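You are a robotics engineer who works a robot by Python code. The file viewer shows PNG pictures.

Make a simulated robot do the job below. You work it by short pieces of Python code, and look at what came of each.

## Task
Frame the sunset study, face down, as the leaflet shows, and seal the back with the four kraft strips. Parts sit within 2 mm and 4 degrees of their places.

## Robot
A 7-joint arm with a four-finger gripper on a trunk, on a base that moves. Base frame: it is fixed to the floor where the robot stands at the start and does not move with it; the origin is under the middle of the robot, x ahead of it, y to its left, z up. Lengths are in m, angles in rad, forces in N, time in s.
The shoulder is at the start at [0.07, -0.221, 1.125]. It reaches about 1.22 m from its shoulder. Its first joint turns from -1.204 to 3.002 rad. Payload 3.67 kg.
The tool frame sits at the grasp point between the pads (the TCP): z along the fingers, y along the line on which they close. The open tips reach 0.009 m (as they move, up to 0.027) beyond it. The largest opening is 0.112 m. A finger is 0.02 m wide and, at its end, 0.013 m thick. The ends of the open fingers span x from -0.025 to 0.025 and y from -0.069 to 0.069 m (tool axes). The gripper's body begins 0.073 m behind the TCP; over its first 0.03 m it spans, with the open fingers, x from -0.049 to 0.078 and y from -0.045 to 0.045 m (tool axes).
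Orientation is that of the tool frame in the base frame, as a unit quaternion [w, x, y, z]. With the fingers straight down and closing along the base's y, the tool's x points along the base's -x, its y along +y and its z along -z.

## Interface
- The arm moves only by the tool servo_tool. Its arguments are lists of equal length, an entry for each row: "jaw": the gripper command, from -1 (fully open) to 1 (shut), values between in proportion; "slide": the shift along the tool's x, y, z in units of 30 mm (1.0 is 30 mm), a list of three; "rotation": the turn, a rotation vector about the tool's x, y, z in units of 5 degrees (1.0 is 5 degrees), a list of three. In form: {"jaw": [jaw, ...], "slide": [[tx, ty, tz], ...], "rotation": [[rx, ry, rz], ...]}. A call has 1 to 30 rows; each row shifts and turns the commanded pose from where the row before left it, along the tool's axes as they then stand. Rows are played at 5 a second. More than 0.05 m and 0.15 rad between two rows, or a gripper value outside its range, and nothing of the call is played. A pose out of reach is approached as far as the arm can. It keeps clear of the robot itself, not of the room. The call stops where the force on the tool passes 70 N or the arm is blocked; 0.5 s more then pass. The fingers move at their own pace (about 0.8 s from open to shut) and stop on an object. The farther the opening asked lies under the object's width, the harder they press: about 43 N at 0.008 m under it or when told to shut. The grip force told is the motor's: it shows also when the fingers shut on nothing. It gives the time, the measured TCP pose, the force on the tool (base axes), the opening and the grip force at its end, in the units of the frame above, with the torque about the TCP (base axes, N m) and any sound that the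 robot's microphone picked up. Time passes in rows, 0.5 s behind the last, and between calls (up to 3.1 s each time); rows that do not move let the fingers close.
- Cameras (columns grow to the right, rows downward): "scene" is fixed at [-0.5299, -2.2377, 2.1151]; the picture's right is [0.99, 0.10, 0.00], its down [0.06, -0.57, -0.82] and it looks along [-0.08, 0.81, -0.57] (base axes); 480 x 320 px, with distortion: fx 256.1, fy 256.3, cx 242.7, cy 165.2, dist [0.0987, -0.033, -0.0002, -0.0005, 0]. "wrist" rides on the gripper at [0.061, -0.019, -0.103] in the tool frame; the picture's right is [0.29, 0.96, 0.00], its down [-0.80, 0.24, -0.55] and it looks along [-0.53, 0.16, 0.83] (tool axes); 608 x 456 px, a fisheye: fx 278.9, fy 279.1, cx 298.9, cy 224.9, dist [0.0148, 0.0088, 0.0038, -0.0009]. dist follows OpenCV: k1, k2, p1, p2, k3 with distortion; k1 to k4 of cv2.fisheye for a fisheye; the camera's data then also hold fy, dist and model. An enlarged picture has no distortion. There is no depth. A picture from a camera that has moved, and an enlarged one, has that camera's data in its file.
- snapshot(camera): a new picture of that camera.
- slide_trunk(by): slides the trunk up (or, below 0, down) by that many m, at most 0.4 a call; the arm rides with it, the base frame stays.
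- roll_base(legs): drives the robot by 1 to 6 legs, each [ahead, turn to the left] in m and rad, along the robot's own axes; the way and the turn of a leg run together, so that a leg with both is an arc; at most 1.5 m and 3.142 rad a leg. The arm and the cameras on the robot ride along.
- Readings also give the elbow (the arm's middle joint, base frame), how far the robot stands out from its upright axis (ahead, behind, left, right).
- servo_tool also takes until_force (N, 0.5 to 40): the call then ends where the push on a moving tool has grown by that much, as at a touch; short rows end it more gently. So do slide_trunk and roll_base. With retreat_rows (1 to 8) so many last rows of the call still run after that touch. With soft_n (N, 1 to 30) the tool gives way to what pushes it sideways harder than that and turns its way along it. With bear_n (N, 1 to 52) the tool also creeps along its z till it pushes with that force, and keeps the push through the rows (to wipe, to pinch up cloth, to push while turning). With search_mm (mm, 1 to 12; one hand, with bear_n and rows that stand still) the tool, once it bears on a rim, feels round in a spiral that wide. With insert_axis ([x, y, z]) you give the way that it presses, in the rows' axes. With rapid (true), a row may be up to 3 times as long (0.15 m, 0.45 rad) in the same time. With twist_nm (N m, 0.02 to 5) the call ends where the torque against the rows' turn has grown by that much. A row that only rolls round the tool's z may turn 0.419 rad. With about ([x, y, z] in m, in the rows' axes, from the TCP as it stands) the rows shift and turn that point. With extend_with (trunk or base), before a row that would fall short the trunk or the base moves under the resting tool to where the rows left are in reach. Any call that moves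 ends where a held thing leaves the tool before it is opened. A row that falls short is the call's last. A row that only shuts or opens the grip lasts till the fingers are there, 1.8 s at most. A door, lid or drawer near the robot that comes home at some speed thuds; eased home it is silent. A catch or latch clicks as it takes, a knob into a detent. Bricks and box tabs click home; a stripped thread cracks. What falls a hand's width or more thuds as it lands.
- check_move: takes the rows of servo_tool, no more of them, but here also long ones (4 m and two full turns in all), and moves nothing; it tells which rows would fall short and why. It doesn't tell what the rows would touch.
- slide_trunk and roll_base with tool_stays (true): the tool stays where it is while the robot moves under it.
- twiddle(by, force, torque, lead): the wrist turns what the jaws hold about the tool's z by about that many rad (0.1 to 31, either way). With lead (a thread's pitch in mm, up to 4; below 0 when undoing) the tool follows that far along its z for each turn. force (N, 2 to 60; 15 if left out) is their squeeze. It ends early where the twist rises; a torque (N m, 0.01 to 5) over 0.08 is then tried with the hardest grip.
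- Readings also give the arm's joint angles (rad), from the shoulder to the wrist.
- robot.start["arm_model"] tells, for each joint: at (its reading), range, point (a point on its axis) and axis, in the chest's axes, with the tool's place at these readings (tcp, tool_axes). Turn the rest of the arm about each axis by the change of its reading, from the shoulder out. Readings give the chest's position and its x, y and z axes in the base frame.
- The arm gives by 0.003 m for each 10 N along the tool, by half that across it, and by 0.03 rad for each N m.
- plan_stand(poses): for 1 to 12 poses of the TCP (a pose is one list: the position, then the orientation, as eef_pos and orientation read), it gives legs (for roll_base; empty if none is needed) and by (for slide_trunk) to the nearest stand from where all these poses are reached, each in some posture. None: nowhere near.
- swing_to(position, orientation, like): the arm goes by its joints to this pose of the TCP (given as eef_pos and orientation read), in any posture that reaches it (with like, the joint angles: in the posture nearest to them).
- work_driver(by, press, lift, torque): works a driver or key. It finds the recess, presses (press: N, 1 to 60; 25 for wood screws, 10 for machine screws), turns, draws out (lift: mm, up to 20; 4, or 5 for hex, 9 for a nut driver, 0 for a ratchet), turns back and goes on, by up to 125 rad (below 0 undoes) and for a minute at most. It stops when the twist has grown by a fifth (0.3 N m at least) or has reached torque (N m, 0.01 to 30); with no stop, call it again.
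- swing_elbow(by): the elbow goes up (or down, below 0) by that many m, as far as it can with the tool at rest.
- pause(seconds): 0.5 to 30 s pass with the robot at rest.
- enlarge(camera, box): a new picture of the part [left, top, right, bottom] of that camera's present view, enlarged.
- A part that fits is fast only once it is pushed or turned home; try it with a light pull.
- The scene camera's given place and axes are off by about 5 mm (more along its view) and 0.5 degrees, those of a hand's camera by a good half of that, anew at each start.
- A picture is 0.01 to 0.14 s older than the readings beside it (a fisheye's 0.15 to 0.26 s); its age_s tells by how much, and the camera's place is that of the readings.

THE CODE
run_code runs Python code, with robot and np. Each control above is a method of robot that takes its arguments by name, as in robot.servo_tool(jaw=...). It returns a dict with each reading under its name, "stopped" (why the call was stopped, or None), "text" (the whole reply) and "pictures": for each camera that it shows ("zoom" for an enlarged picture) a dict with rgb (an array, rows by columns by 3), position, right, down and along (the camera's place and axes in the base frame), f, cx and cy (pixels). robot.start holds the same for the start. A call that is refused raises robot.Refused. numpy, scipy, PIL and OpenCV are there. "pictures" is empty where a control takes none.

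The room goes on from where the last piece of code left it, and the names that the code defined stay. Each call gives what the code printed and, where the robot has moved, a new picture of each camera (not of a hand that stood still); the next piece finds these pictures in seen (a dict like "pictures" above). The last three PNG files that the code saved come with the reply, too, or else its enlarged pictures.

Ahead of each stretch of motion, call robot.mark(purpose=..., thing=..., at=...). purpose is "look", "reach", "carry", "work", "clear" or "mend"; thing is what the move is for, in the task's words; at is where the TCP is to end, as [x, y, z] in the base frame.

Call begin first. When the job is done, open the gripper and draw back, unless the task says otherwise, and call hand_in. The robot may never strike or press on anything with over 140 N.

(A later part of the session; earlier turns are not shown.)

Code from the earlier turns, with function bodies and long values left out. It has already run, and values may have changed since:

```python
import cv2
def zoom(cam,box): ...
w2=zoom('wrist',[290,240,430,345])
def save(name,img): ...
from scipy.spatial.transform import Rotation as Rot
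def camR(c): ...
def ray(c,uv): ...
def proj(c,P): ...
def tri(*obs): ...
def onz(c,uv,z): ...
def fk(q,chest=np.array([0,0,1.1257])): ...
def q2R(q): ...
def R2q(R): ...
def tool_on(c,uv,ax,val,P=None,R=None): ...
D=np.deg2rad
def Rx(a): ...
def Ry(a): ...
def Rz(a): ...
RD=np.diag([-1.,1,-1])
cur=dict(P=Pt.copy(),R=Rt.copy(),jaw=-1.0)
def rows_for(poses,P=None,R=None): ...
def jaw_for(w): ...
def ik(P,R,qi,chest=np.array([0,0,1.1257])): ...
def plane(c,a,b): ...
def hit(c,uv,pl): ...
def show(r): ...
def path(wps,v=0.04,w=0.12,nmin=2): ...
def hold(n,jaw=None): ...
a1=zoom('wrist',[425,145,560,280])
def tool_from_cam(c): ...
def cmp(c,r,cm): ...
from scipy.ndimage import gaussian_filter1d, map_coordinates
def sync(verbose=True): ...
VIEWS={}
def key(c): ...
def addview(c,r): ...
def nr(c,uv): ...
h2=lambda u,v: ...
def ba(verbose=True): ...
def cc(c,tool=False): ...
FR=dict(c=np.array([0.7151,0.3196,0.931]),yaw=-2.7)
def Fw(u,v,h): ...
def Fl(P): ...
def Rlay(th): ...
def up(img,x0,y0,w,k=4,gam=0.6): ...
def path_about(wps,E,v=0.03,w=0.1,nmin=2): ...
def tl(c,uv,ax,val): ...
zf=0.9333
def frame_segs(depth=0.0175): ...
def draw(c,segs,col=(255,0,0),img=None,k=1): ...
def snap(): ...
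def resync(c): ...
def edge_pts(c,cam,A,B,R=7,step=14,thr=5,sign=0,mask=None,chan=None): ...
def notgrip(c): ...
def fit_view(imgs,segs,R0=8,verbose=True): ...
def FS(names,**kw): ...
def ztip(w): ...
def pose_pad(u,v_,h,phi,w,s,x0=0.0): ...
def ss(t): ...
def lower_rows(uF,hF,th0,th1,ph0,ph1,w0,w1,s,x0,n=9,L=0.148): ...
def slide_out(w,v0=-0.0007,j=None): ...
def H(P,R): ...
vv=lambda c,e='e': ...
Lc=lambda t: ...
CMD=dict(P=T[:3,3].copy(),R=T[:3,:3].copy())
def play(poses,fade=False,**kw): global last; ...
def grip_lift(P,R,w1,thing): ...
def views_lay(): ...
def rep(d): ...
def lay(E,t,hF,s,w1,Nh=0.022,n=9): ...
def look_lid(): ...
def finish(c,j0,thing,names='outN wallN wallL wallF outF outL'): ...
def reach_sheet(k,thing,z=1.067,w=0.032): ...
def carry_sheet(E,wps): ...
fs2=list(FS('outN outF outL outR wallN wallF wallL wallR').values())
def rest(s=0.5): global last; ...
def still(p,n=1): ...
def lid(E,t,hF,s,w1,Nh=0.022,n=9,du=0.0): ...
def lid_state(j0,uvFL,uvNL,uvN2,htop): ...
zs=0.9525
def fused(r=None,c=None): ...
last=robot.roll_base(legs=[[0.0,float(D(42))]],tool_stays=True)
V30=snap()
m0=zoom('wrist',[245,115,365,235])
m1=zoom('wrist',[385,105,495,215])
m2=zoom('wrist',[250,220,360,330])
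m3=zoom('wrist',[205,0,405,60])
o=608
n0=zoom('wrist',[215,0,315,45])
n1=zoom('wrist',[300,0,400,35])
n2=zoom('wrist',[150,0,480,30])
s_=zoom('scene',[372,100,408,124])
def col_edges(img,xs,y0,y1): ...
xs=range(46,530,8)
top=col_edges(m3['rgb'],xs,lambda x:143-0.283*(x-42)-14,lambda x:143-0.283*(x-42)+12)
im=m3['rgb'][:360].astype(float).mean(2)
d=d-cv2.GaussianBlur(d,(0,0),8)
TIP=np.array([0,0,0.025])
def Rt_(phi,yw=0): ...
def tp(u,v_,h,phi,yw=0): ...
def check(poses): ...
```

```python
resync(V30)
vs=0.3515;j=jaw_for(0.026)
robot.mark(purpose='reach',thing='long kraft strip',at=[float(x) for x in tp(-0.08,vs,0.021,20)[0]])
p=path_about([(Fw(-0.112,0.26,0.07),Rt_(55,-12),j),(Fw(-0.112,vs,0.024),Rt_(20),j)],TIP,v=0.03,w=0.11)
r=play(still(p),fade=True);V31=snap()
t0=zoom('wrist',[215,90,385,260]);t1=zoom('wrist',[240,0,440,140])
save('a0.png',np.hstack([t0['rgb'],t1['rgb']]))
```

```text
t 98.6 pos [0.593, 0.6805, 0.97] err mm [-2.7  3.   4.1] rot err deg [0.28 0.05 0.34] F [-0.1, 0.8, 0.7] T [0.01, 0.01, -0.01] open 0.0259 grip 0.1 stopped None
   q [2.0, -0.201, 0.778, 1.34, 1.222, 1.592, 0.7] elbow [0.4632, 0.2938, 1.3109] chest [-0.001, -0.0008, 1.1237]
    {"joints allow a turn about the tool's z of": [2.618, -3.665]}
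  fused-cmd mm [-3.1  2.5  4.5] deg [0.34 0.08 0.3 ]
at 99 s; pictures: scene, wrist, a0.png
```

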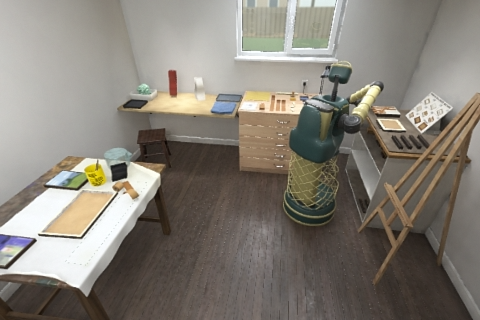

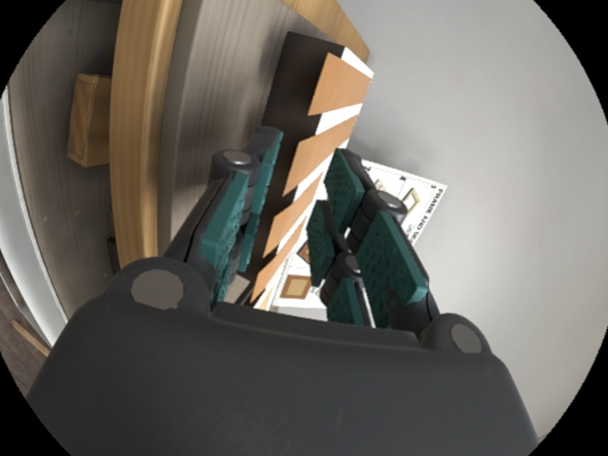

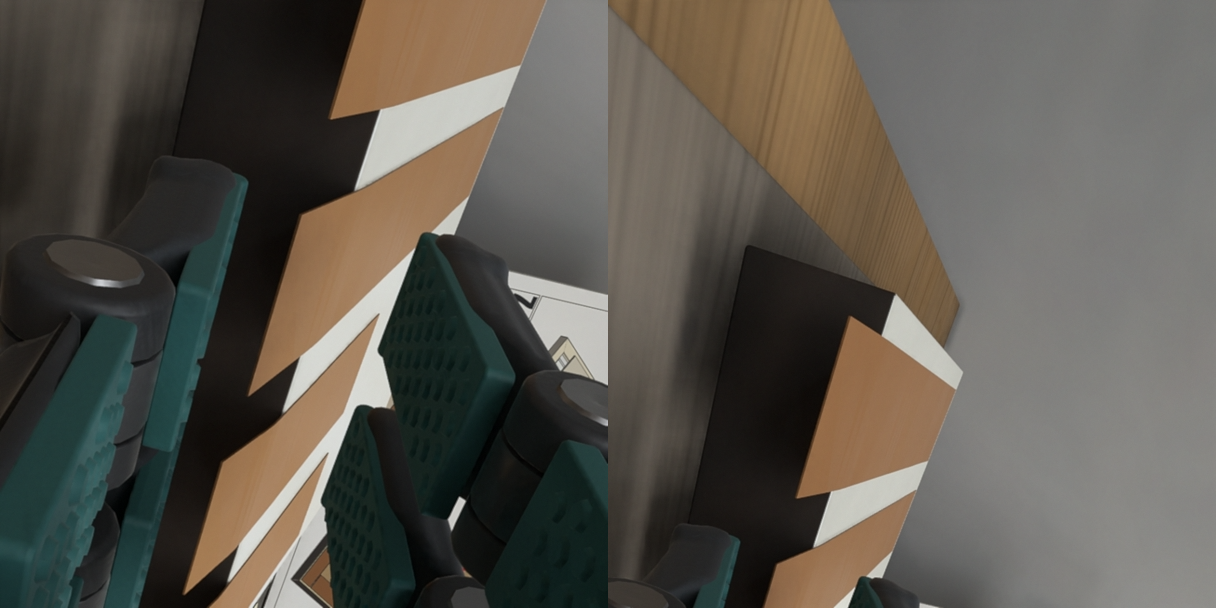

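```python
o=608
T=vv(V30)@np.linalg.inv(H(np.array([0.66,0.46,1.06]),Rz(-120)@RD))@H(CMD['P'],CMD['R']);M=vv(V31,'')
print('meas-cmd',((M-T)[:3,3]*1e3).round(1),np.rad2deg(Rot.from_matrix(M[:3,:3]@T[:3,:3].T).as_rotvec()).round(2))
CMD.update(P=T[:3,3].copy(),R=T[:3,:3].copy())
for n,a,b in [('s3L',(t0,(302,214)),(a1,(429,132))),('s3R',(t0,(250,396)),(a1,(349,135.5))),('s4L',(t1,(850-o,316)),(a1,(545,127))),('s4R',(t0,(331,119)),(a1,(464,130))),('s2L',(t0,(222,462)),(n2,(75,55))),('s2R',(t0,(185,594)),(n2,(118,213))),('blkL',(t1,(896-o,293)),(a1,(521,188)))]:
    X,e=tri((cc(a[0]),a[1]),(cc(b[0]),b[1]));v=VIEWS[key(V31)];print(n,Fl(X),e,v['Re'].T@(X-v['Pe']))
print(Fl(v['Pe']+v['Re']@TIP))
t2=zoom('wrist',[280,110,360,200]);save('a0.png',cv2.resize(t2['rgb'],None,fx=2,fy=2,interpolation=cv2.INTER_CUBIC))
```

```text
meas-cmd [-0.2  1.7  2.5] [ 0.14 -0.03 -0.04]
s3L [-0.0949  0.3703  0.0181] [0.0003, 0.0003] [ 0.0161 -0.0028  0.0478]
s3R [-0.0948  0.3341  0.0181] [0.0007, 0.0007] [-0.0201 -0.0027  0.0476]
s4L [-0.0949  0.4223  0.0183] [0.0001, 0.0001] [ 0.0682 -0.0028  0.0481]
s4R [-0.095   0.3861  0.0182] [0.0004, 0.0004] [ 0.0319 -0.0028  0.0477]
s2L [-0.0946  0.3177  0.0167] [0.0006, 0.0006] [-0.0365 -0.0038  0.0481]
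s2R [-0.0941  0.2816  0.017 ] [0.0007, 0.0007] [-0.0726 -0.0033  0.0482]
blkL [-0.0648  0.4309  0.0186] [0.0009, 0.0009] [0.0766 0.0078 0.0762]
[-0.1152  0.354   0.0285]
at 99 s; pictures: a0.png
```

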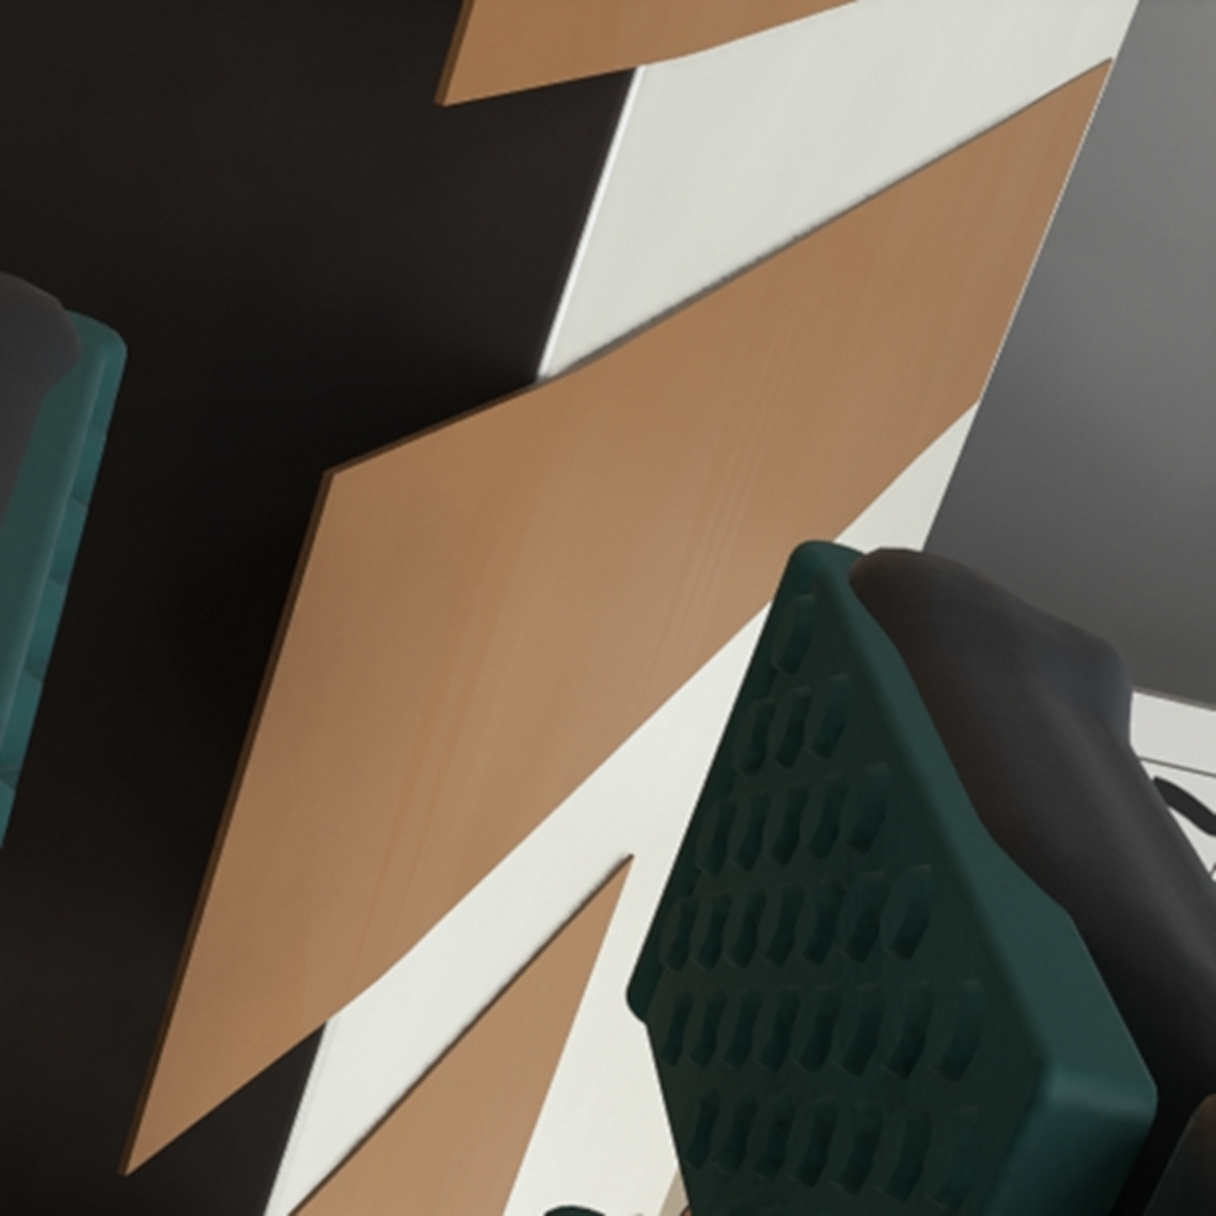

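```python
eyF=Rz(FR['yaw'])@np.array([0,1.,0]);exF=Rz(FR['yaw'])@np.array([1.,0,0])
xs=list(range(70,380,10))+list(range(425,488,10))
ed=col_edges(t2['rgb'],xs,lambda x:np.interp(x,[64,165,192,489],[586,510,487,201])-7,lambda x:np.interp(x,[64,165,192,489],[586,510,487,201])+7)
print(np.array([Fl(hit(cc(t2),p,(Fw(0,0.3341,0),eyF)))[[0,2]]*1000 for p in ed]).round(2).T)
xs=list(range(170,550,10))
ed=col_edges(t2['rgb'],xs,lambda x:np.interp(x,[164,269,555],[236,191,30])-7,lambda x:np.interp(x,[164,269,555],[236,191,30])+9)
print(np.array([Fl(hit(cc(t2),p,(Fw(0,0.3703,0),eyF)))[[0,2]]*1000 for p in ed]).round(2).T)
```

```text
[[-92.6  -90.15 -87.68 -85.18 -82.54 -79.88 -77.12 -74.34 -71.45 -68.5  -65.44 -62.25 -58.92 -55.24 -51.27 -47.09 -42.87 -38.53 -34.04 -29.38 -24.57
  -19.54 -14.28  -8.85  -3.19   2.74   8.69  15.13  21.7   28.59  35.82  81.56  91.61 102.17 113.63 124.99 136.86 149.37]
 [ 18.31  18.43  18.57  18.73  18.86  19.01  19.14  19.31  19.46  19.62  19.78  19.92  20.04  20.09  20.08  20.05  20.04  20.05  20.05  20.06  20.06
   20.06  20.04  20.03  20.02  19.99  20.03  20.    20.    20.    19.99  20.03  19.97  19.91  19.79  19.81  19.86  19.91]]
[[-93.79 -91.17 -88.77 -85.69 -83.39 -80.78 -77.85 -75.02 -72.1  -69.11 -66.15 -62.77 -59.28 -55.37 -51.02 -46.36 -41.7  -36.94 -31.77 -26.59 -21.03
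  -15.3   -9.04  -2.69   4.06  11.06  18.39  26.17  34.25  42.81  51.94  61.59  71.71  82.33  94.43 107.32 120.83 134.87]
 [ 18.3   18.37  18.53  18.5   18.76  18.94  19.05  19.22  19.39  19.58  19.8   19.93  20.07  20.13  20.1   20.05  20.04  20.05  20.01  20.03  20.
   20.    19.94  19.92  19.88  19.86  19.85  19.82  19.82  19.8   19.78  19.75  19.74  19.76  19.64  19.53  19.45  19.44]]
at 99 s; pictures: none, as the robot has not moved
```

```python
resync(V31);vs=0.3522
p=path_about([(Fw(-0.098,vs,0.0235),Rt_(17),j),(Fw(-0.0764,vs,0.0238),Rt_(15),j)],TIP,v=0.011,w=0.05)
r=play(still(p));V32=snap()
t0=zoom('wrist',[215,90,385,260]);t1=zoom('wrist',[240,0,440,140])
save('a0.png',np.hstack([t0['rgb'],t1['rgb']]))
```

```text
t 100.0 pos [0.6316, 0.6754, 0.9617] err mm [ 1.  -1.1 -1.9] rot err deg [-0.09 -0.12 -0.1 ] F [0.3, 0.3, -0.8] T [-0.01, 0.0, -0.01] open 0.0259 grip 0.1 stopped None
   q [1.976, -0.202, 0.709, 1.307, 1.162, 1.588, 0.707] elbow [0.4659, 0.2954, 1.2979] chest [0.0007, 0.0005, 1.1246]
    {"joints allow a turn about the tool's z of": [3.491, -3.316]}
  fused-cmd mm [ 1.5 -0.8 -1.2] deg [ 0.02 -0.04 -0.15]
at 100 s; pictures: scene, wrist, a0.png
```

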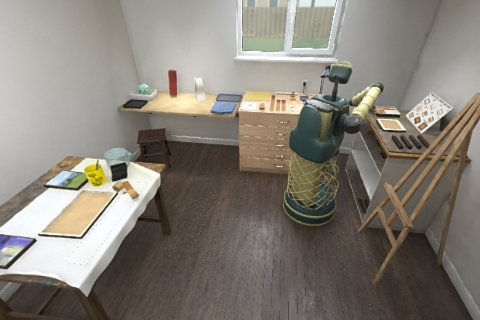

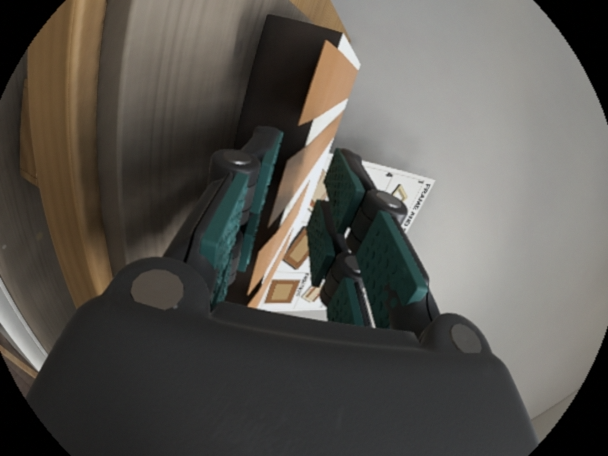

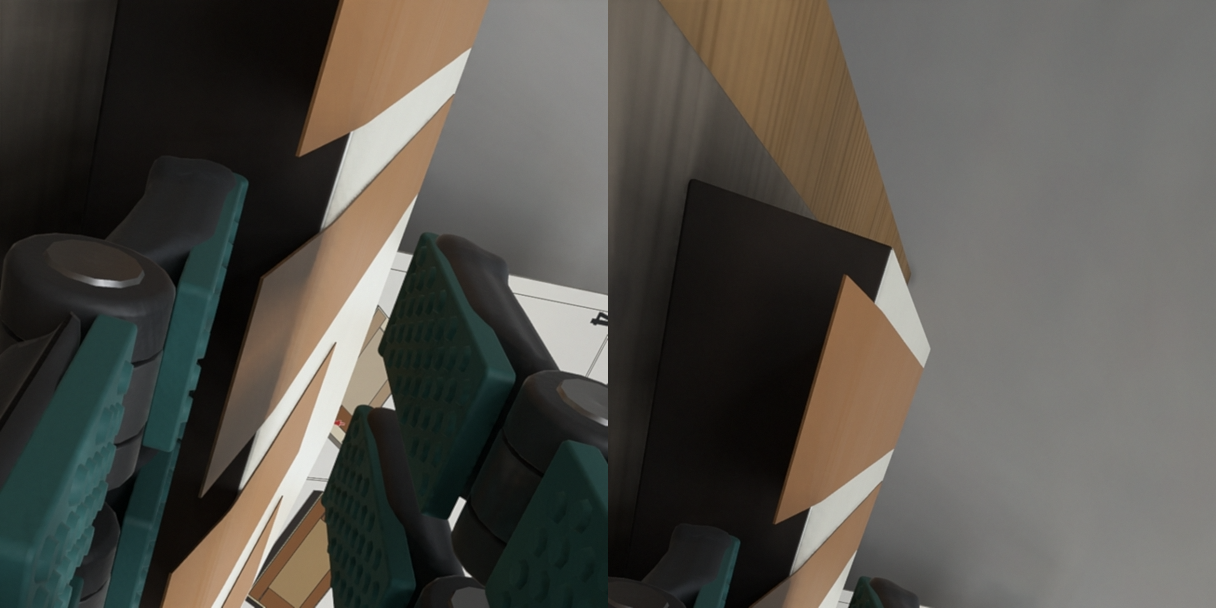

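```python
v=VIEWS[key(V32)]
for n,a,u_ in [('L',(262,277),-0.0949),('R',(202,497),-0.0949),('farL',(455,93),0.147)]:
    X=hit(cc(t0),a,(Fw(u_,0,0),exF));print(n,Fl(X),v['Re'].T@(X-v['Pe']))
P,R=cur['P']+[0,0.0005,0.001],cur['R']
r=play([(P,R,jaw_for(0.014)),(P,R,1),(P,R,1),(P,R,1),(P,R,1)])
V33=snap();u0=zoom('wrist',[265,95,365,215])
robot.mark(purpose='carry',thing='long kraft strip',at=[float(x) for x in tp(0.078,-0.105,0.012,45,90)[0]])
p=path_about([(Fw(-0.071,vs,0.04),Rt_(24),1),(Fw(-0.055,vs,0.07),Rt_(38),1)],TIP,v=0.005,w=0.06)
r=play(still(p),until_force=6);V34=snap()
u1=zoom('wrist',[265,95,365,215]);u2=zoom('wrist',[250,40,450,240]);s_=zoom('scene',[372,95,414,123])
save('a0.png',np.hstack([u0['rgb'],u1['rgb'],u2['rgb']]));save('a1.png',cv2.resize(s_['rgb'],None,fx=2,fy=2,interpolation=cv2.INTER_CUBIC))
```

```text
L [-0.0949  0.3701  0.0187] [ 0.0186 -0.009   0.0066]
R [-0.0949  0.3346  0.0192] [-0.0169 -0.0085  0.0066]
farL [0.147  0.3701 0.0204] [0.0193 0.0551 0.2399]
t 101.7 pos [0.6313, 0.6745, 0.9617] err mm [ 0.7 -2.5 -2.9] rot err deg [-0.09 -0.12 -0.1 ] F [0.6, 0.2, -0.2] T [-0.01, -0.02, 0.01] open 0.0004 grip 37.4 stopped None
   q [1.976, -0.202, 0.709, 1.307, 1.162, 1.588, 0.705] elbow [0.4672, 0.2948, 1.2993] chest [0.0008, 0.0003, 1.1245]
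    {'mean force': [-0.02, 0.15, 0.08], "joints allow a turn about the tool's z of": [3.491, -3.316]}
  fused-cmd mm [ 0.7 -2.  -1.9] deg [-0.03 -0.07 -0.08]
t 103.5 pos [0.6359, 0.6757, 0.981] err mm [-20.5   0.4 -37.7] rot err deg [ -0.68 -13.86  -0.09] F [-1.9, 3.9, 0.9] T [-0.06, 0.02, 0.03] open 0.0004 grip 37.3 stopped stopped in row 6: the force on the tool changed by as much as was asked; the commanded pose now lies on the row's line, as far along as the tool got
   q [2.002, -0.138, 0.789, 1.311, 1.241, 1.529, 0.627] elbow [0.4877, 0.2722, 1.3169] chest [0.0009, 0.0001, 1.1246]
    {"joints allow a turn about the tool's z of": [3.491, -3.665], 'stopped in row 6': "the force on the tool changed by as much as was asked; the commanded pose now lies on the row's line, as far along as the tool got"}
t: 103.5
eef_pos: [0.6359, 0.6757, 0.981]
orientation: [0.394, 0.608, 0.579, 0.375]
wrist_force: [-1.9, 3.9, 0.9]
ft_torque: [-0.06, 0.02, 0.03]
opening: 0.0004
grip_force: 37.3
joint angles: [2.002, -0.138, 0.789, 1.311, 1.241, 1.529, 0.627]
elbow: [0.4877, 0.2722, 1.3169]
joints allow a turn about the tool's z of: [3.491, -3.665]
trunk travel left (down, up): [-0.572, 0.268]
robot x, y, heading: [-0.0031, 0.0023, 0.736]
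stands out: [0.963, 0.28, 0.3, 0.3]
chest position: [0.0009, 0.0001, 1.1246]
chest axes: [[0.7417, 0.6707, -0.0001], [-0.6707, 0.7417, 0.0003], [0.0003, -0.0001, 1.0]]
stopped in row 6: the force on the tool changed by as much as was asked; the commanded pose now lies on the row's line, as far along as the tool got
  fused-cmd mm [0. 0. 0.] deg [0. 0. 0.]
at 104 s; pictures: scene, wrist, a0.png, a1.png
```

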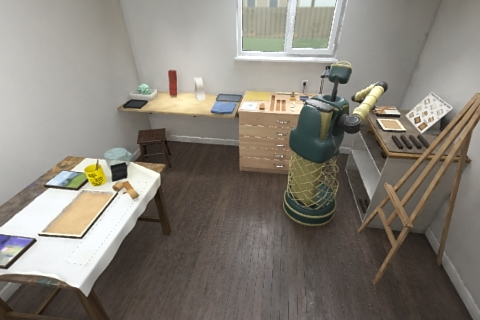

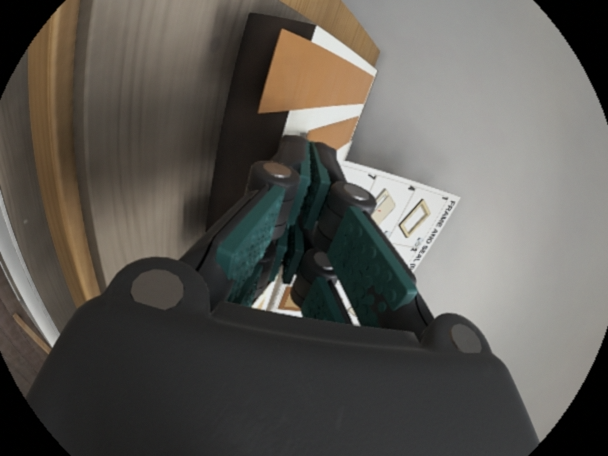

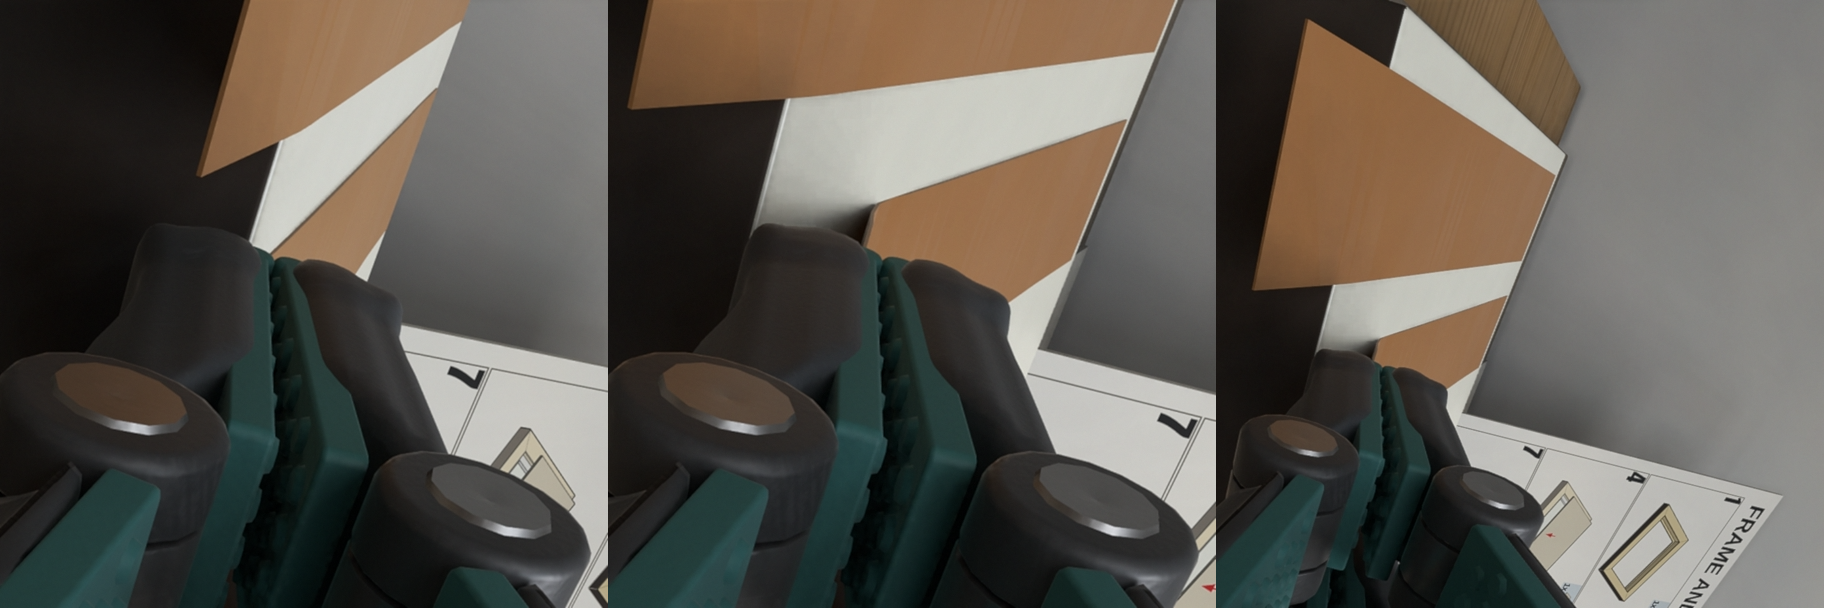

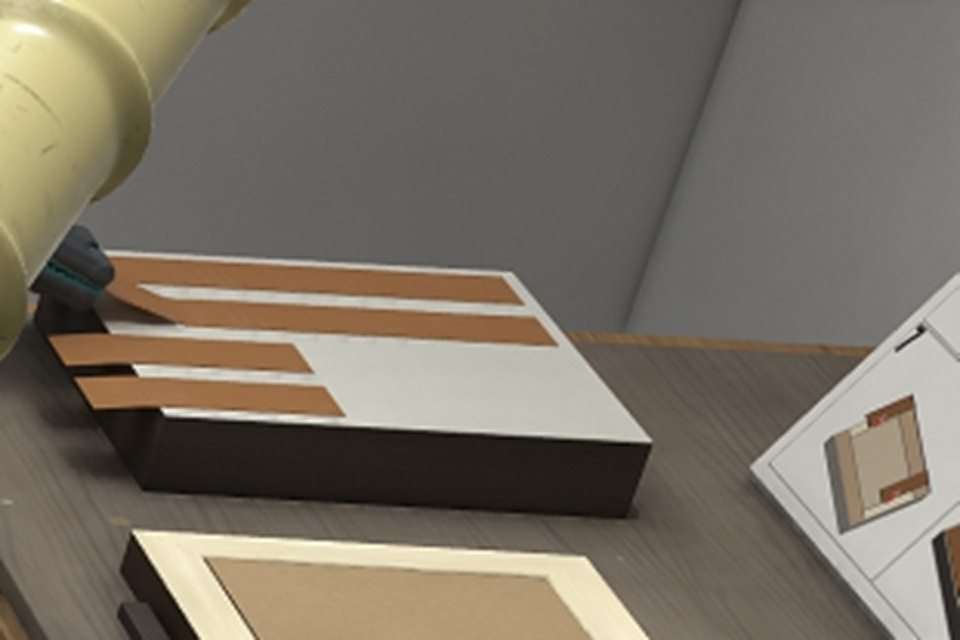

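```python
o=608;v=VIEWS[key(V34)];v3=VIEWS[key(V33)]
H1=np.array([0.0009,0,0.0415])
print('hinge1 at grip',Fl(v3['Pe']+v3['Re']@H1),'now',Fl(v['Pe']+v['Re']@H1),'tip',Fl(v['Pe']+v['Re']@TIP))
print('rot vs 24',np.rad2deg(Rot.from_matrix(v['Re']@Rt_(24).T).as_rotvec()),np.rad2deg(Rot.from_matrix(v3['Re']@Rt_(15).T).as_rotvec()))
print('front',Fl(onz(cc(u1),(877-o,205),zf+0.02)),'farL',Fl(onz(cc(u1),(1126-o,120),zf+0.02)),'s4R',Fl(onz(cc(u1),(631-o,109),zf+0.0183)),'before',Fl(hit(cc(u0),(201,177),(Fw(-0.095,0,0),exF))),Fl(hit(cc(u1),(631-o,109),(Fw(-0.095,0,0),exF))))
```

```text
hinge1 at grip [-0.0597  0.3516  0.0187] now [-0.0571  0.3523  0.0307] tip [-0.0721  0.3514  0.0374]
rot vs 24 [ 0.085   0.1205 -0.1243] [-0.0281 -0.0701 -0.0807]
front [-0.0243  0.3689  0.02  ] farL [0.1479 0.3695 0.02  ] s4R [-0.0931  0.3849  0.0183] before [-0.095   0.3845  0.0175] [-0.095   0.3854  0.0193]
at 104 s; pictures: none, as the robot has not moved
```

```python
vs=0.3529
W=[(Fw(-0.0251-0.0348*np.cos(D(a)),vs,0.0187+0.0348*np.sin(D(a))),Rt_(ph),1) for a,ph in [(38,30),(55,36)]]+[(Fw(-0.012,vs,0.092),Rt_(45),1)]
r=play(still(path_about(W,H1,v=0.0048,w=0.06)),until_force=14);V35=snap()
u2=zoom('wrist',[250,40,450,240]);s_=zoom('scene',[372,92,417,122])
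save('a0.png',u2['rgb']);save('a1.png',cv2.resize(s_['rgb'],None,fx=2,fy=2,interpolation=cv2.INTER_CUBIC))
```

```text
t 108.2 pos [0.6898, 0.6737, 1.0543] err mm [ 0.1  0.2 -0.3] rot err deg [-0.16  0.03 -0.06] F [0.5, -0.7, -0.5] T [0.07, 0.0, 0.02] open 0.0004 grip 37.4 stopped None
   q [2.028, 0.021, 0.962, 1.189, 1.464, 1.442, 0.305] elbow [0.5434, 0.2188, 1.3354] chest [0.0009, 0.0002, 1.1246]
    {"joints allow a turn about the tool's z of": [2.618, -3.316]}
  fused-cmd mm [0.3 0.2 0.6] deg [-0.18  0.08 -0.15]
at 108 s; pictures: scene, wrist, a0.png, a1.png
```

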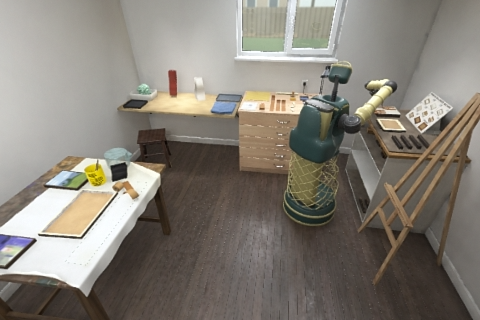

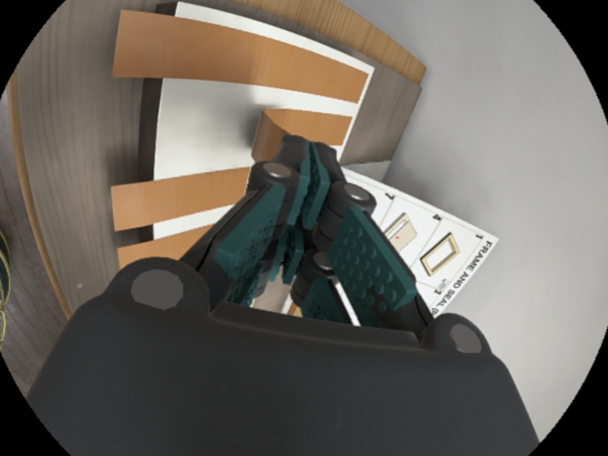

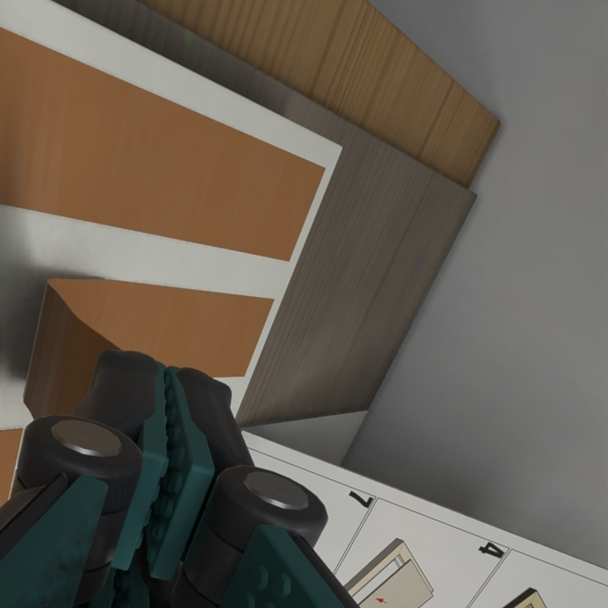

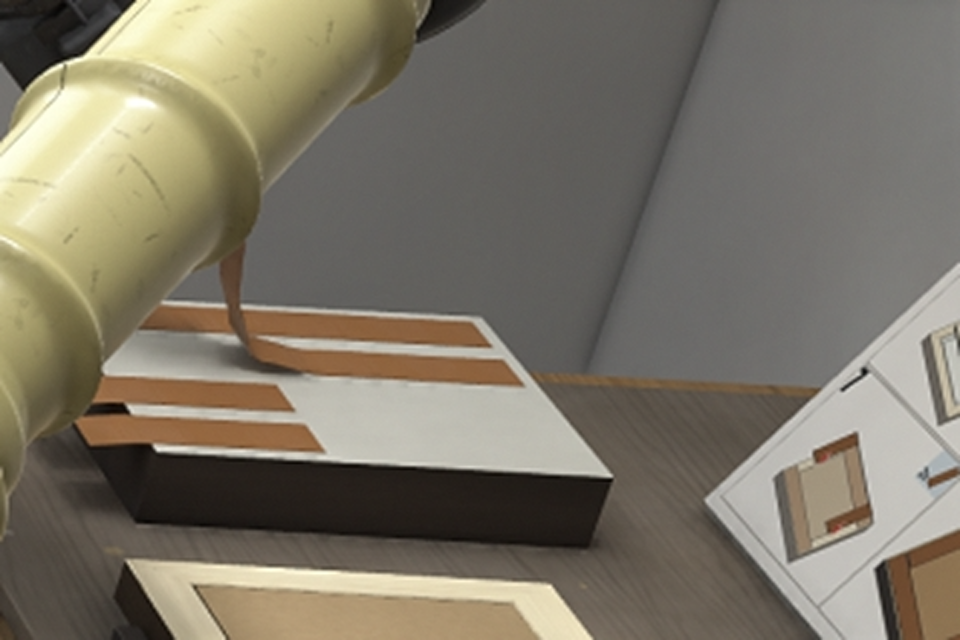

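```python
W=[(Fw(0.05,vs,0.18),Rt_(48),1),(Fw(0.078,vs,0.222),Rt_(50),1),(Fw(0.078,vs-0.004,0.255),Rt_(52),1)]
r=play(still(path_about(W,H1,v=0.009,w=0.06)));V36=snap()
u2=zoom('wrist',[150,20,350,220]);s_=zoom('scene',[372,72,447,122])
save('a0.png',u2['rgb']);save('a1.png',cv2.resize(s_['rgb'],None,fx=2,fy=2,interpolation=cv2.INTER_CUBIC))
```

```text
t 113.3 pos [0.7815, 0.6644, 1.2214] err mm [-1.7 -0.7  0.4] rot err deg [-0.32 -0.48  0.13] F [0.1, 0.0, 0.4] T [-0.04, -0.05, 0.0] open 0.0004 grip 37.1 stopped None
   q [2.079, 0.035, 1.054, 0.833, 1.595, 1.513, -0.11] elbow [0.536, 0.2041, 1.3594] chest [0.0008, 0.0002, 1.1245]
    {"joints allow a turn about the tool's z of": [3.142, -2.793]}
  fused-cmd mm [-2.   0.1  0.4] deg [-0.27 -0.48  0.05]
at 113 s; pictures: scene, wrist, a0.png, a1.png
```

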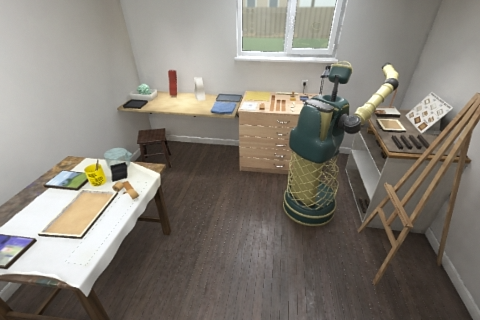

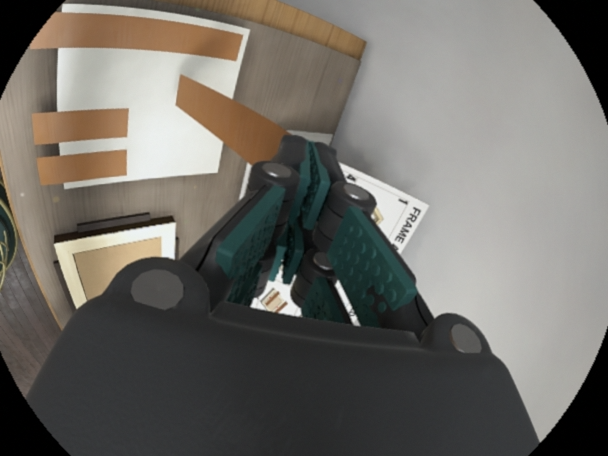

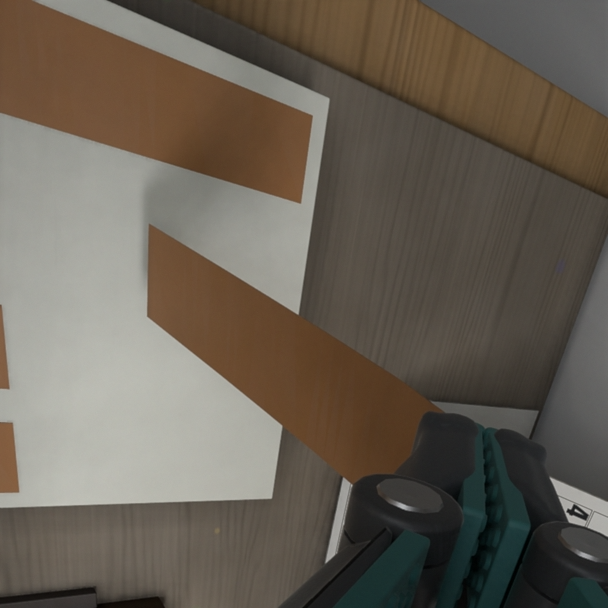

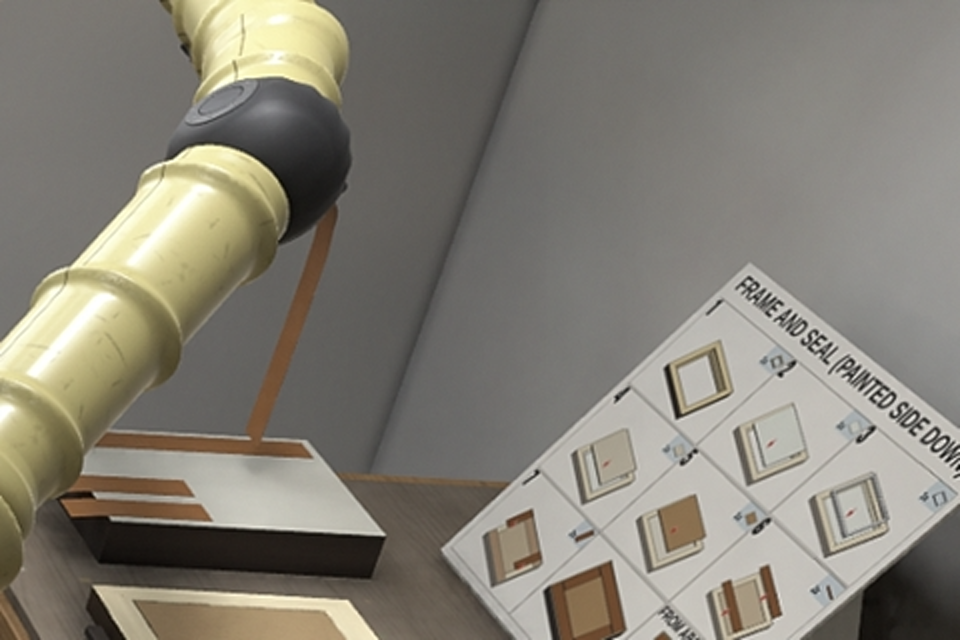

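```python
def tape_mask(c):
    im=c['rgb'].astype(float)+1;return (im[...,0]/im[...,1]>1.33)&(im[...,0]/im[...,2]>1.6)&(im[...,0]>40)
def end_from_corners(c,a,b,Rv=None,wd=0.036):
    """end edge parallel to the tool's x, of known width: its corners in the tool frame"""
    cam=cc(c,True);o_,d1=ray(cam,a);_,d2=ray(cam,b)
    s,_,_,_=np.linalg.lstsq(np.c_[d1,-d2],np.array([wd,0,0]),rcond=None)
    return o_+s[0]*d1,o_+s[1]*d2
v=VIEWS[key(V36)]
ue=zoom('wrist',[160,55,240,135]);save('a0.png',cv2.resize(ue['rgb'],None,fx=2,fy=2,interpolation=cv2.INTER_CUBIC))
A,B=end_from_corners(u2,(149.5,224.5),(147.5,316));print(A,B,Fl(v['Pe']+v['Re']@A),Fl(v['Pe']+v['Re']@B),'hinge',Fl(v['Pe']+v['Re']@H1))
ed=col_edges(u2['rgb'],range(152,350,12),lambda x:np.interp(x,[147,283,355],[316,427,482])-7,lambda x:np.interp(x,[147,283,355],[316,427,482])+7)
print(np.array([Fl(v['Pe']+v['Re']@tl(u2,p,0,-0.017))*1000 for p in ed]).round(1).T)
from scipy.optimize import minimize
def chain(phi,h,kap,n=6,L=0.03457,x0=None,fx=0.0):
    """hinged strip hanging from hinge 1 at height h; angles below horizontal (rad); no friction at the floor"""
    def pts(a): return np.r_[0,np.cumsum(L*np.cos(a))],h-np.r_[0,np.cumsum(L*np.sin(a))]
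    def E(a):
        x,z=pts(a);return 0.5*kap*np.sum(np.diff(np.r_[D(phi),a])**2)+np.sum((z[1:]+z[:-1])/2)/L-fx*x[-1]/L
    a0=np.linspace(1.4,0.2,n) if x0 is None else x0
    s=minimize(E,a0,constraints=dict(type='ineq',fun=lambda a:pts(a)[1][1:]/L),method='SLSQP',options=dict(maxiter=300,ftol=1e-12))
    return s.x,*pts(s.x)
for kap in (0.5,1,1.5,2.5,5):
    a,x,z=chain(51.5,0.255,kap);print(kap,np.rad2deg(a).round(1),(x*1e3).round(1),z[-1].round(4))
```

```text
[ 0.0174 -0.1371  0.2016] [-0.0186 -0.1371  0.2016] [0.0686 0.3643 0.0449] [0.0686 0.3283 0.045 ] hinge [0.0763 0.3488 0.2556]
[[ 66.8  67.7  68.6  69.5  70.3  71.1  71.9  72.5  73.1  73.7  74.3  74.3  75.   75.5  75.9  76.1  76.5]
 [330.  330.1 330.1 330.2 330.2 330.3 330.3 330.3 330.4 330.4 330.5 330.5 330.5 330.6 330.6 330.6 330.7]
 [ 57.1  69.8  81.7  92.8 103.6 114.1 124.1 133.8 143.2 152.2 160.6 170.  177.6 185.3 192.8 200.4 207.2]]
0.5 [87.  89.7 90.  90.  90.  90. ] [0.  1.8 2.  2.  2.  2.  2. ] 0.0476
1 [84.8 89.2 89.8 90.  90.  90. ] [0.  3.2 3.7 3.8 3.8 3.8 3.8] 0.0477
1.5 [82.9 88.5 89.6 89.9 89.9 90. ] [0.  4.3 5.2 5.4 5.4 5.5 5.5] 0.0479
2.5 [80.1 87.2 89.  89.6 89.8 89.8] [0.  5.9 7.6 8.2 8.5 8.6 8.7] 0.0481
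5 [75.6 84.1 87.2 88.4 88.9 89. ] [ 0.   8.6 12.1 13.8 14.8 15.4 16. ] 0.0489
at 113 s; pictures: a0.png
```

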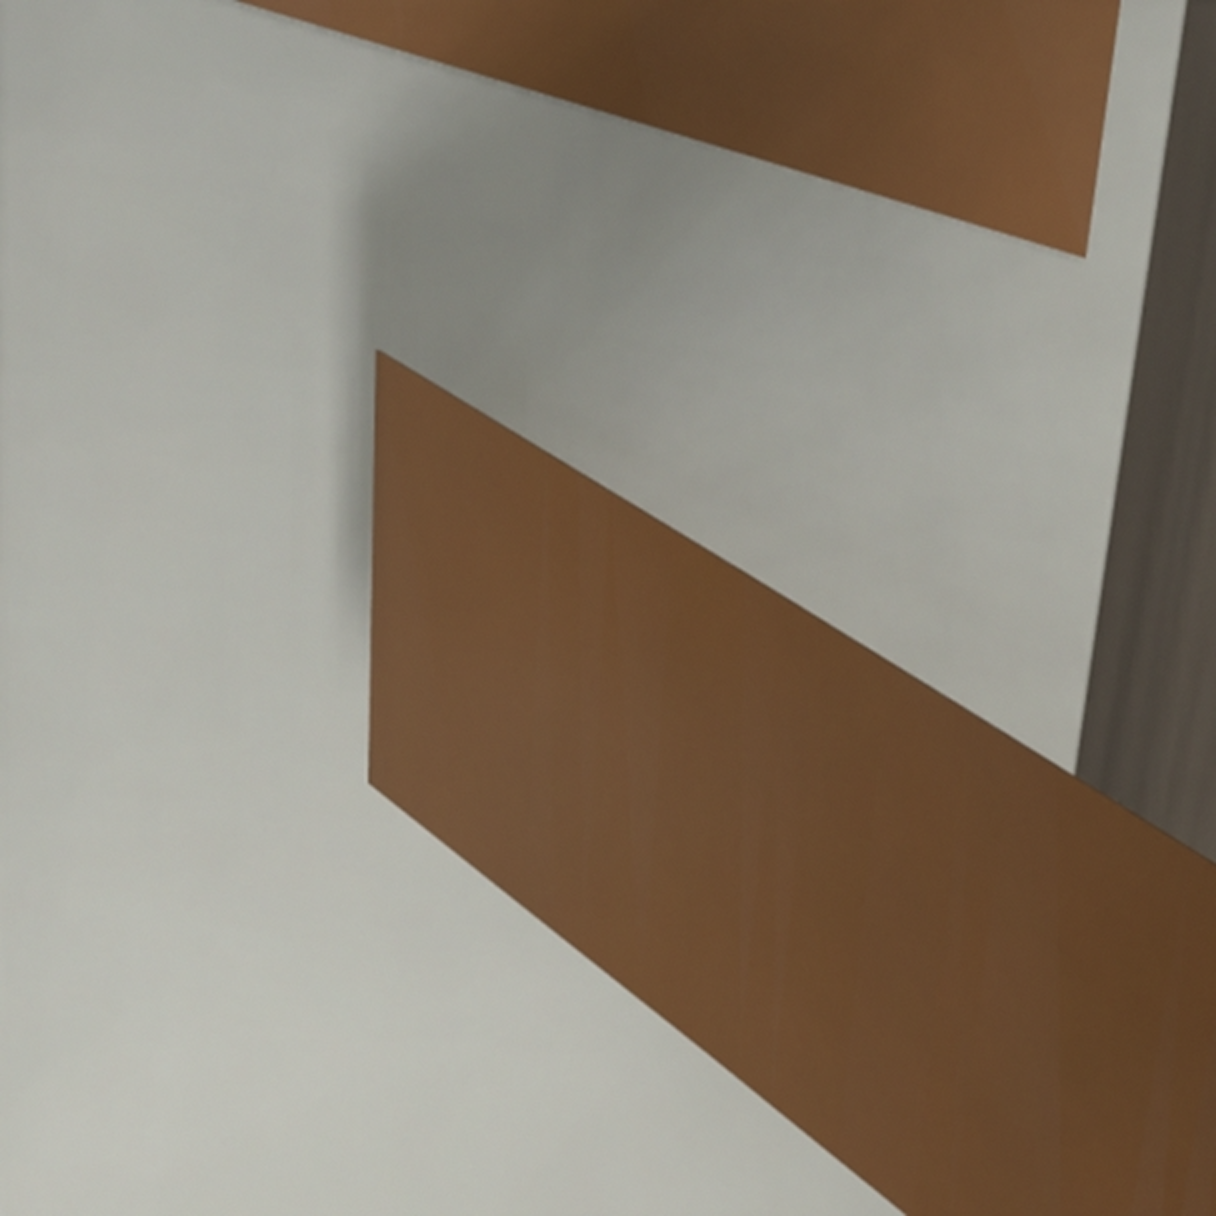

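```python
def simchain(traj,kap,mu,n=6,L=0.03457,sub=1,rest=None):
    """quasi-static chain with Coulomb friction at its free end; traj: (x of hinge, h, phi); +x is the side away from the glue"""
    a=np.full(n,np.pi/2);anchor=None;out=[];N=0;K=4000.
    rest=np.zeros(n) if rest is None else rest
    wts=np.r_[np.ones(n-1),0.5]
    for x0,h,phi in traj:
        for it in range(3):
            if anchor is None: anchor=x0/L+np.cos(a).sum()
            def E(a):
                c,s=np.cos(a),np.sin(a);x=x0/L+np.cumsum(c);z=h/L-np.cumsum(s);d=np.diff(np.r_[D(phi),a])-rest
                pen=np.minimum(z,0);dx=x[-1]-anchor;q=np.sqrt(dx*dx+1e-7)
                e=0.5*kap*d@d+wts@z+0.5*K*pen@pen+mu*N*q
                g=kap*(d-np.r_[d[1:],0])-c*np.cumsum((wts+K*pen)[::-1])[::-1]-s*mu*N*dx/q
                return e,g
            if it==0 and N==0 and h/L-np.sin(a).sum()<0: N=1.5
            a=minimize(E,a,jac=True,method='BFGS',options=dict(gtol=1e-6)).x
            z=h/L-np.cumsum(np.sin(a));N=max(0,-K*z[-1])
        anchor=x0/L+np.cos(a).sum();out.append((anchor*L,z[-1]*L,N,np.rad2deg(a)))
    return out
for kap in (0.7,1.5,3):
    a=None;row=[]
    for h in [0.0,0.02,0.04,0.06,0.08,0.1,0.12,0.14,0.16,0.175,0.19,0.197,0.202,0.205,0.206]:
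        a,x,z=chain(60,h,kap,x0=a);row.append((round(h*1e3),round(x[-1]*1e3),round(float(np.rad2deg(a[-1])))))
    print(kap,row)
for phi in (60,90,100):
  for mu in (0.4,1.0):
    for eps in (-0.001,0,0.001):
        a,x,z=chain(phi,0.3,1.5);L0=0.3-z[-1];X0=x[-1]
        tr=[(-X0,L0+eps-d,phi) for d in np.linspace(-0.002,0.002,9)]+[(-X0-X,L0+eps-max(0.002,(X/0.4)**2),phi) for X in np.linspace(0.001,0.05,35)]
        o_=simchain(tr,1.5,mu);print(phi,mu,eps,'after down',round(o_[8][0]*1e3,1),o_[8][3][-1].round(0),'end',round(o_[-1][0]*1e3,1),o_[-1][3].round(0))
```

```text
0.7 [(0, 207, 0), (20, 201, 0), (40, 190, 0), (60, 171, 0), (80, 157, 0), (100, 134, 0), (120, 116, 0), (140, 95, 0), (160, 74, 0), (175, 61, 13), (190, 48, 35), (197, 39, 48), (202, 29, 60), (205, 20, 70), (206, 16, 75)]
1.5 [(0, 207, 0), (20, 202, 0), (40, 192, 0), (60, 179, 0), (80, 162, 0), (100, 145, 0), (120, 123, 0), (140, 106, 0), (160, 85, 5), (175, 74, 21), (190, 58, 40), (197, 46, 52), (202, 35, 63), (205, 25, 73), (206, 20, 77)]
3 [(0, 207, 0), (20, 203, 0), (40, 193, 0), (60, 182, 0), (80, 169, 0), (100, 152, 0), (120, 135, 0), (140, 115, 0), (160, 101, 15), (175, 87, 28), (190, 68, 46), (197, 55, 57), (202, 41, 67), (205, 29, 76), (206, 22, 81)]
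60 0.4 -0.001 after down -0.0 109.0 end -0.0 [84. 88. 87. 80. 63. 40.]
60 0.4 0 after down -0.0 105.0 end -0.0 [84. 88. 87. 80. 63. 42.]
60 0.4 0.001 after down -0.0 100.0 end -0.1 [83. 87. 86. 79. 64. 44.]
60 1.0 -0.001 after down 0.0 69.0 end 0.0 [84. 88. 87. 80. 63. 40.]
60 1.0 0 after down 0.0 73.0 end 0.0 [84. 88. 87. 80. 63. 42.]
60 1.0 0.001 after down 0.0 78.0 end -4.1 [84. 89. 88. 81. 65. 43.]
90 0.4 -0.001 after down -0.0 90.0 end 0.1 [90. 90. 87. 80. 63. 40.]
90 0.4 0 after down -0.0 90.0 end 0.0 [90. 89. 87. 79. 63. 42.]
90 0.4 0.001 after down -0.0 90.0 end -4.6 [91. 90. 88. 81. 65. 43.]
90 1.0 -0.001 after down -0.0 90.0 end 0.0 [90. 90. 87. 80. 63. 40.]
90 1.0 0 after down -0.0 90.0 end 0.0 [90. 89. 87. 79. 63. 42.]
90 1.0 0.001 after down -0.0 90.0 end -0.0 [89. 89. 86. 79. 64. 44.]
100 0.4 -0.001 after down 0.0 70.0 end 0.1 [92. 90. 87. 80. 62. 41.]
100 0.4 0 after down 0.0 74.0 end 0.0 [92. 90. 87. 79. 63. 42.]
100 0.4 0.001 after down 0.0 79.0 end -4.1 [93. 91. 88. 81. 65. 43.]
100 1.0 -0.001 after down 0.0 70.0 end 0.0 [92. 90. 87. 80. 62. 41.]
100 1.0 0 after down 0.0 74.0 end 0.0 [92. 90. 87. 79. 63. 42.]
100 1.0 0.001 after down 0.0 79.0 end -0.0 [91. 89. 86. 79. 64. 44.]
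at 113 s; pictures: none, as the robot has not moved
```

```python
PH=62
W=[(Fw(0.078,0.23,0.252),Rt_(58,50),1),(Fw(0.078,0.119,0.216),Rt_(PH,90),1)]
r=play(still(path_about(W,H1,v=0.02,w=0.1),4),fade=True);V37=snap()
s_=zoom('scene',[372,82,447,132]);save('a1.png',cv2.resize(s_['rgb'],None,fx=2,fy=2,interpolation=cv2.INTER_CUBIC))
def zoom_at(c,X,half=45):
    u_,v_=proj(cc(c),X)[0];u_=int(np.clip(u_,half,608-half));v_=int(np.clip(v_,half,456-half));return zoom('wrist',[u_-half,v_-half,u_+half,v_+half])
x0_=zoom_at(V37,Fw(0.078,0.115,0));save('a0.png',cv2.resize(x0_['rgb'],None,fx=2,fy=2,interpolation=cv2.INTER_CUBIC))
```

```text
t 118.3 pos [0.7977, 0.4157, 1.1858] err mm [-0.2  0.1 -0.1] rot err deg [-0.21  0.   -0.12] F [0.5, 0.2, -1.0] T [0.02, -0.03, -0.01] open 0.0004 grip 37.3 stopped None
   q [2.058, 0.813, 1.353, 1.522, 1.936, 1.244, -1.663] elbow [0.6876, -0.1502, 1.2959] chest [0.0013, -0.0006, 1.1243]
    {'mean force': [0.1, 0.01, -0.31], "joints allow a turn about the tool's z of": [5.061, -1.396]}
  fused-cmd mm [-0.2  0.4  0.7] deg [-0.21 -0.07 -0.18]
at 118 s; pictures: scene, wrist, a1.png, a0.png
```

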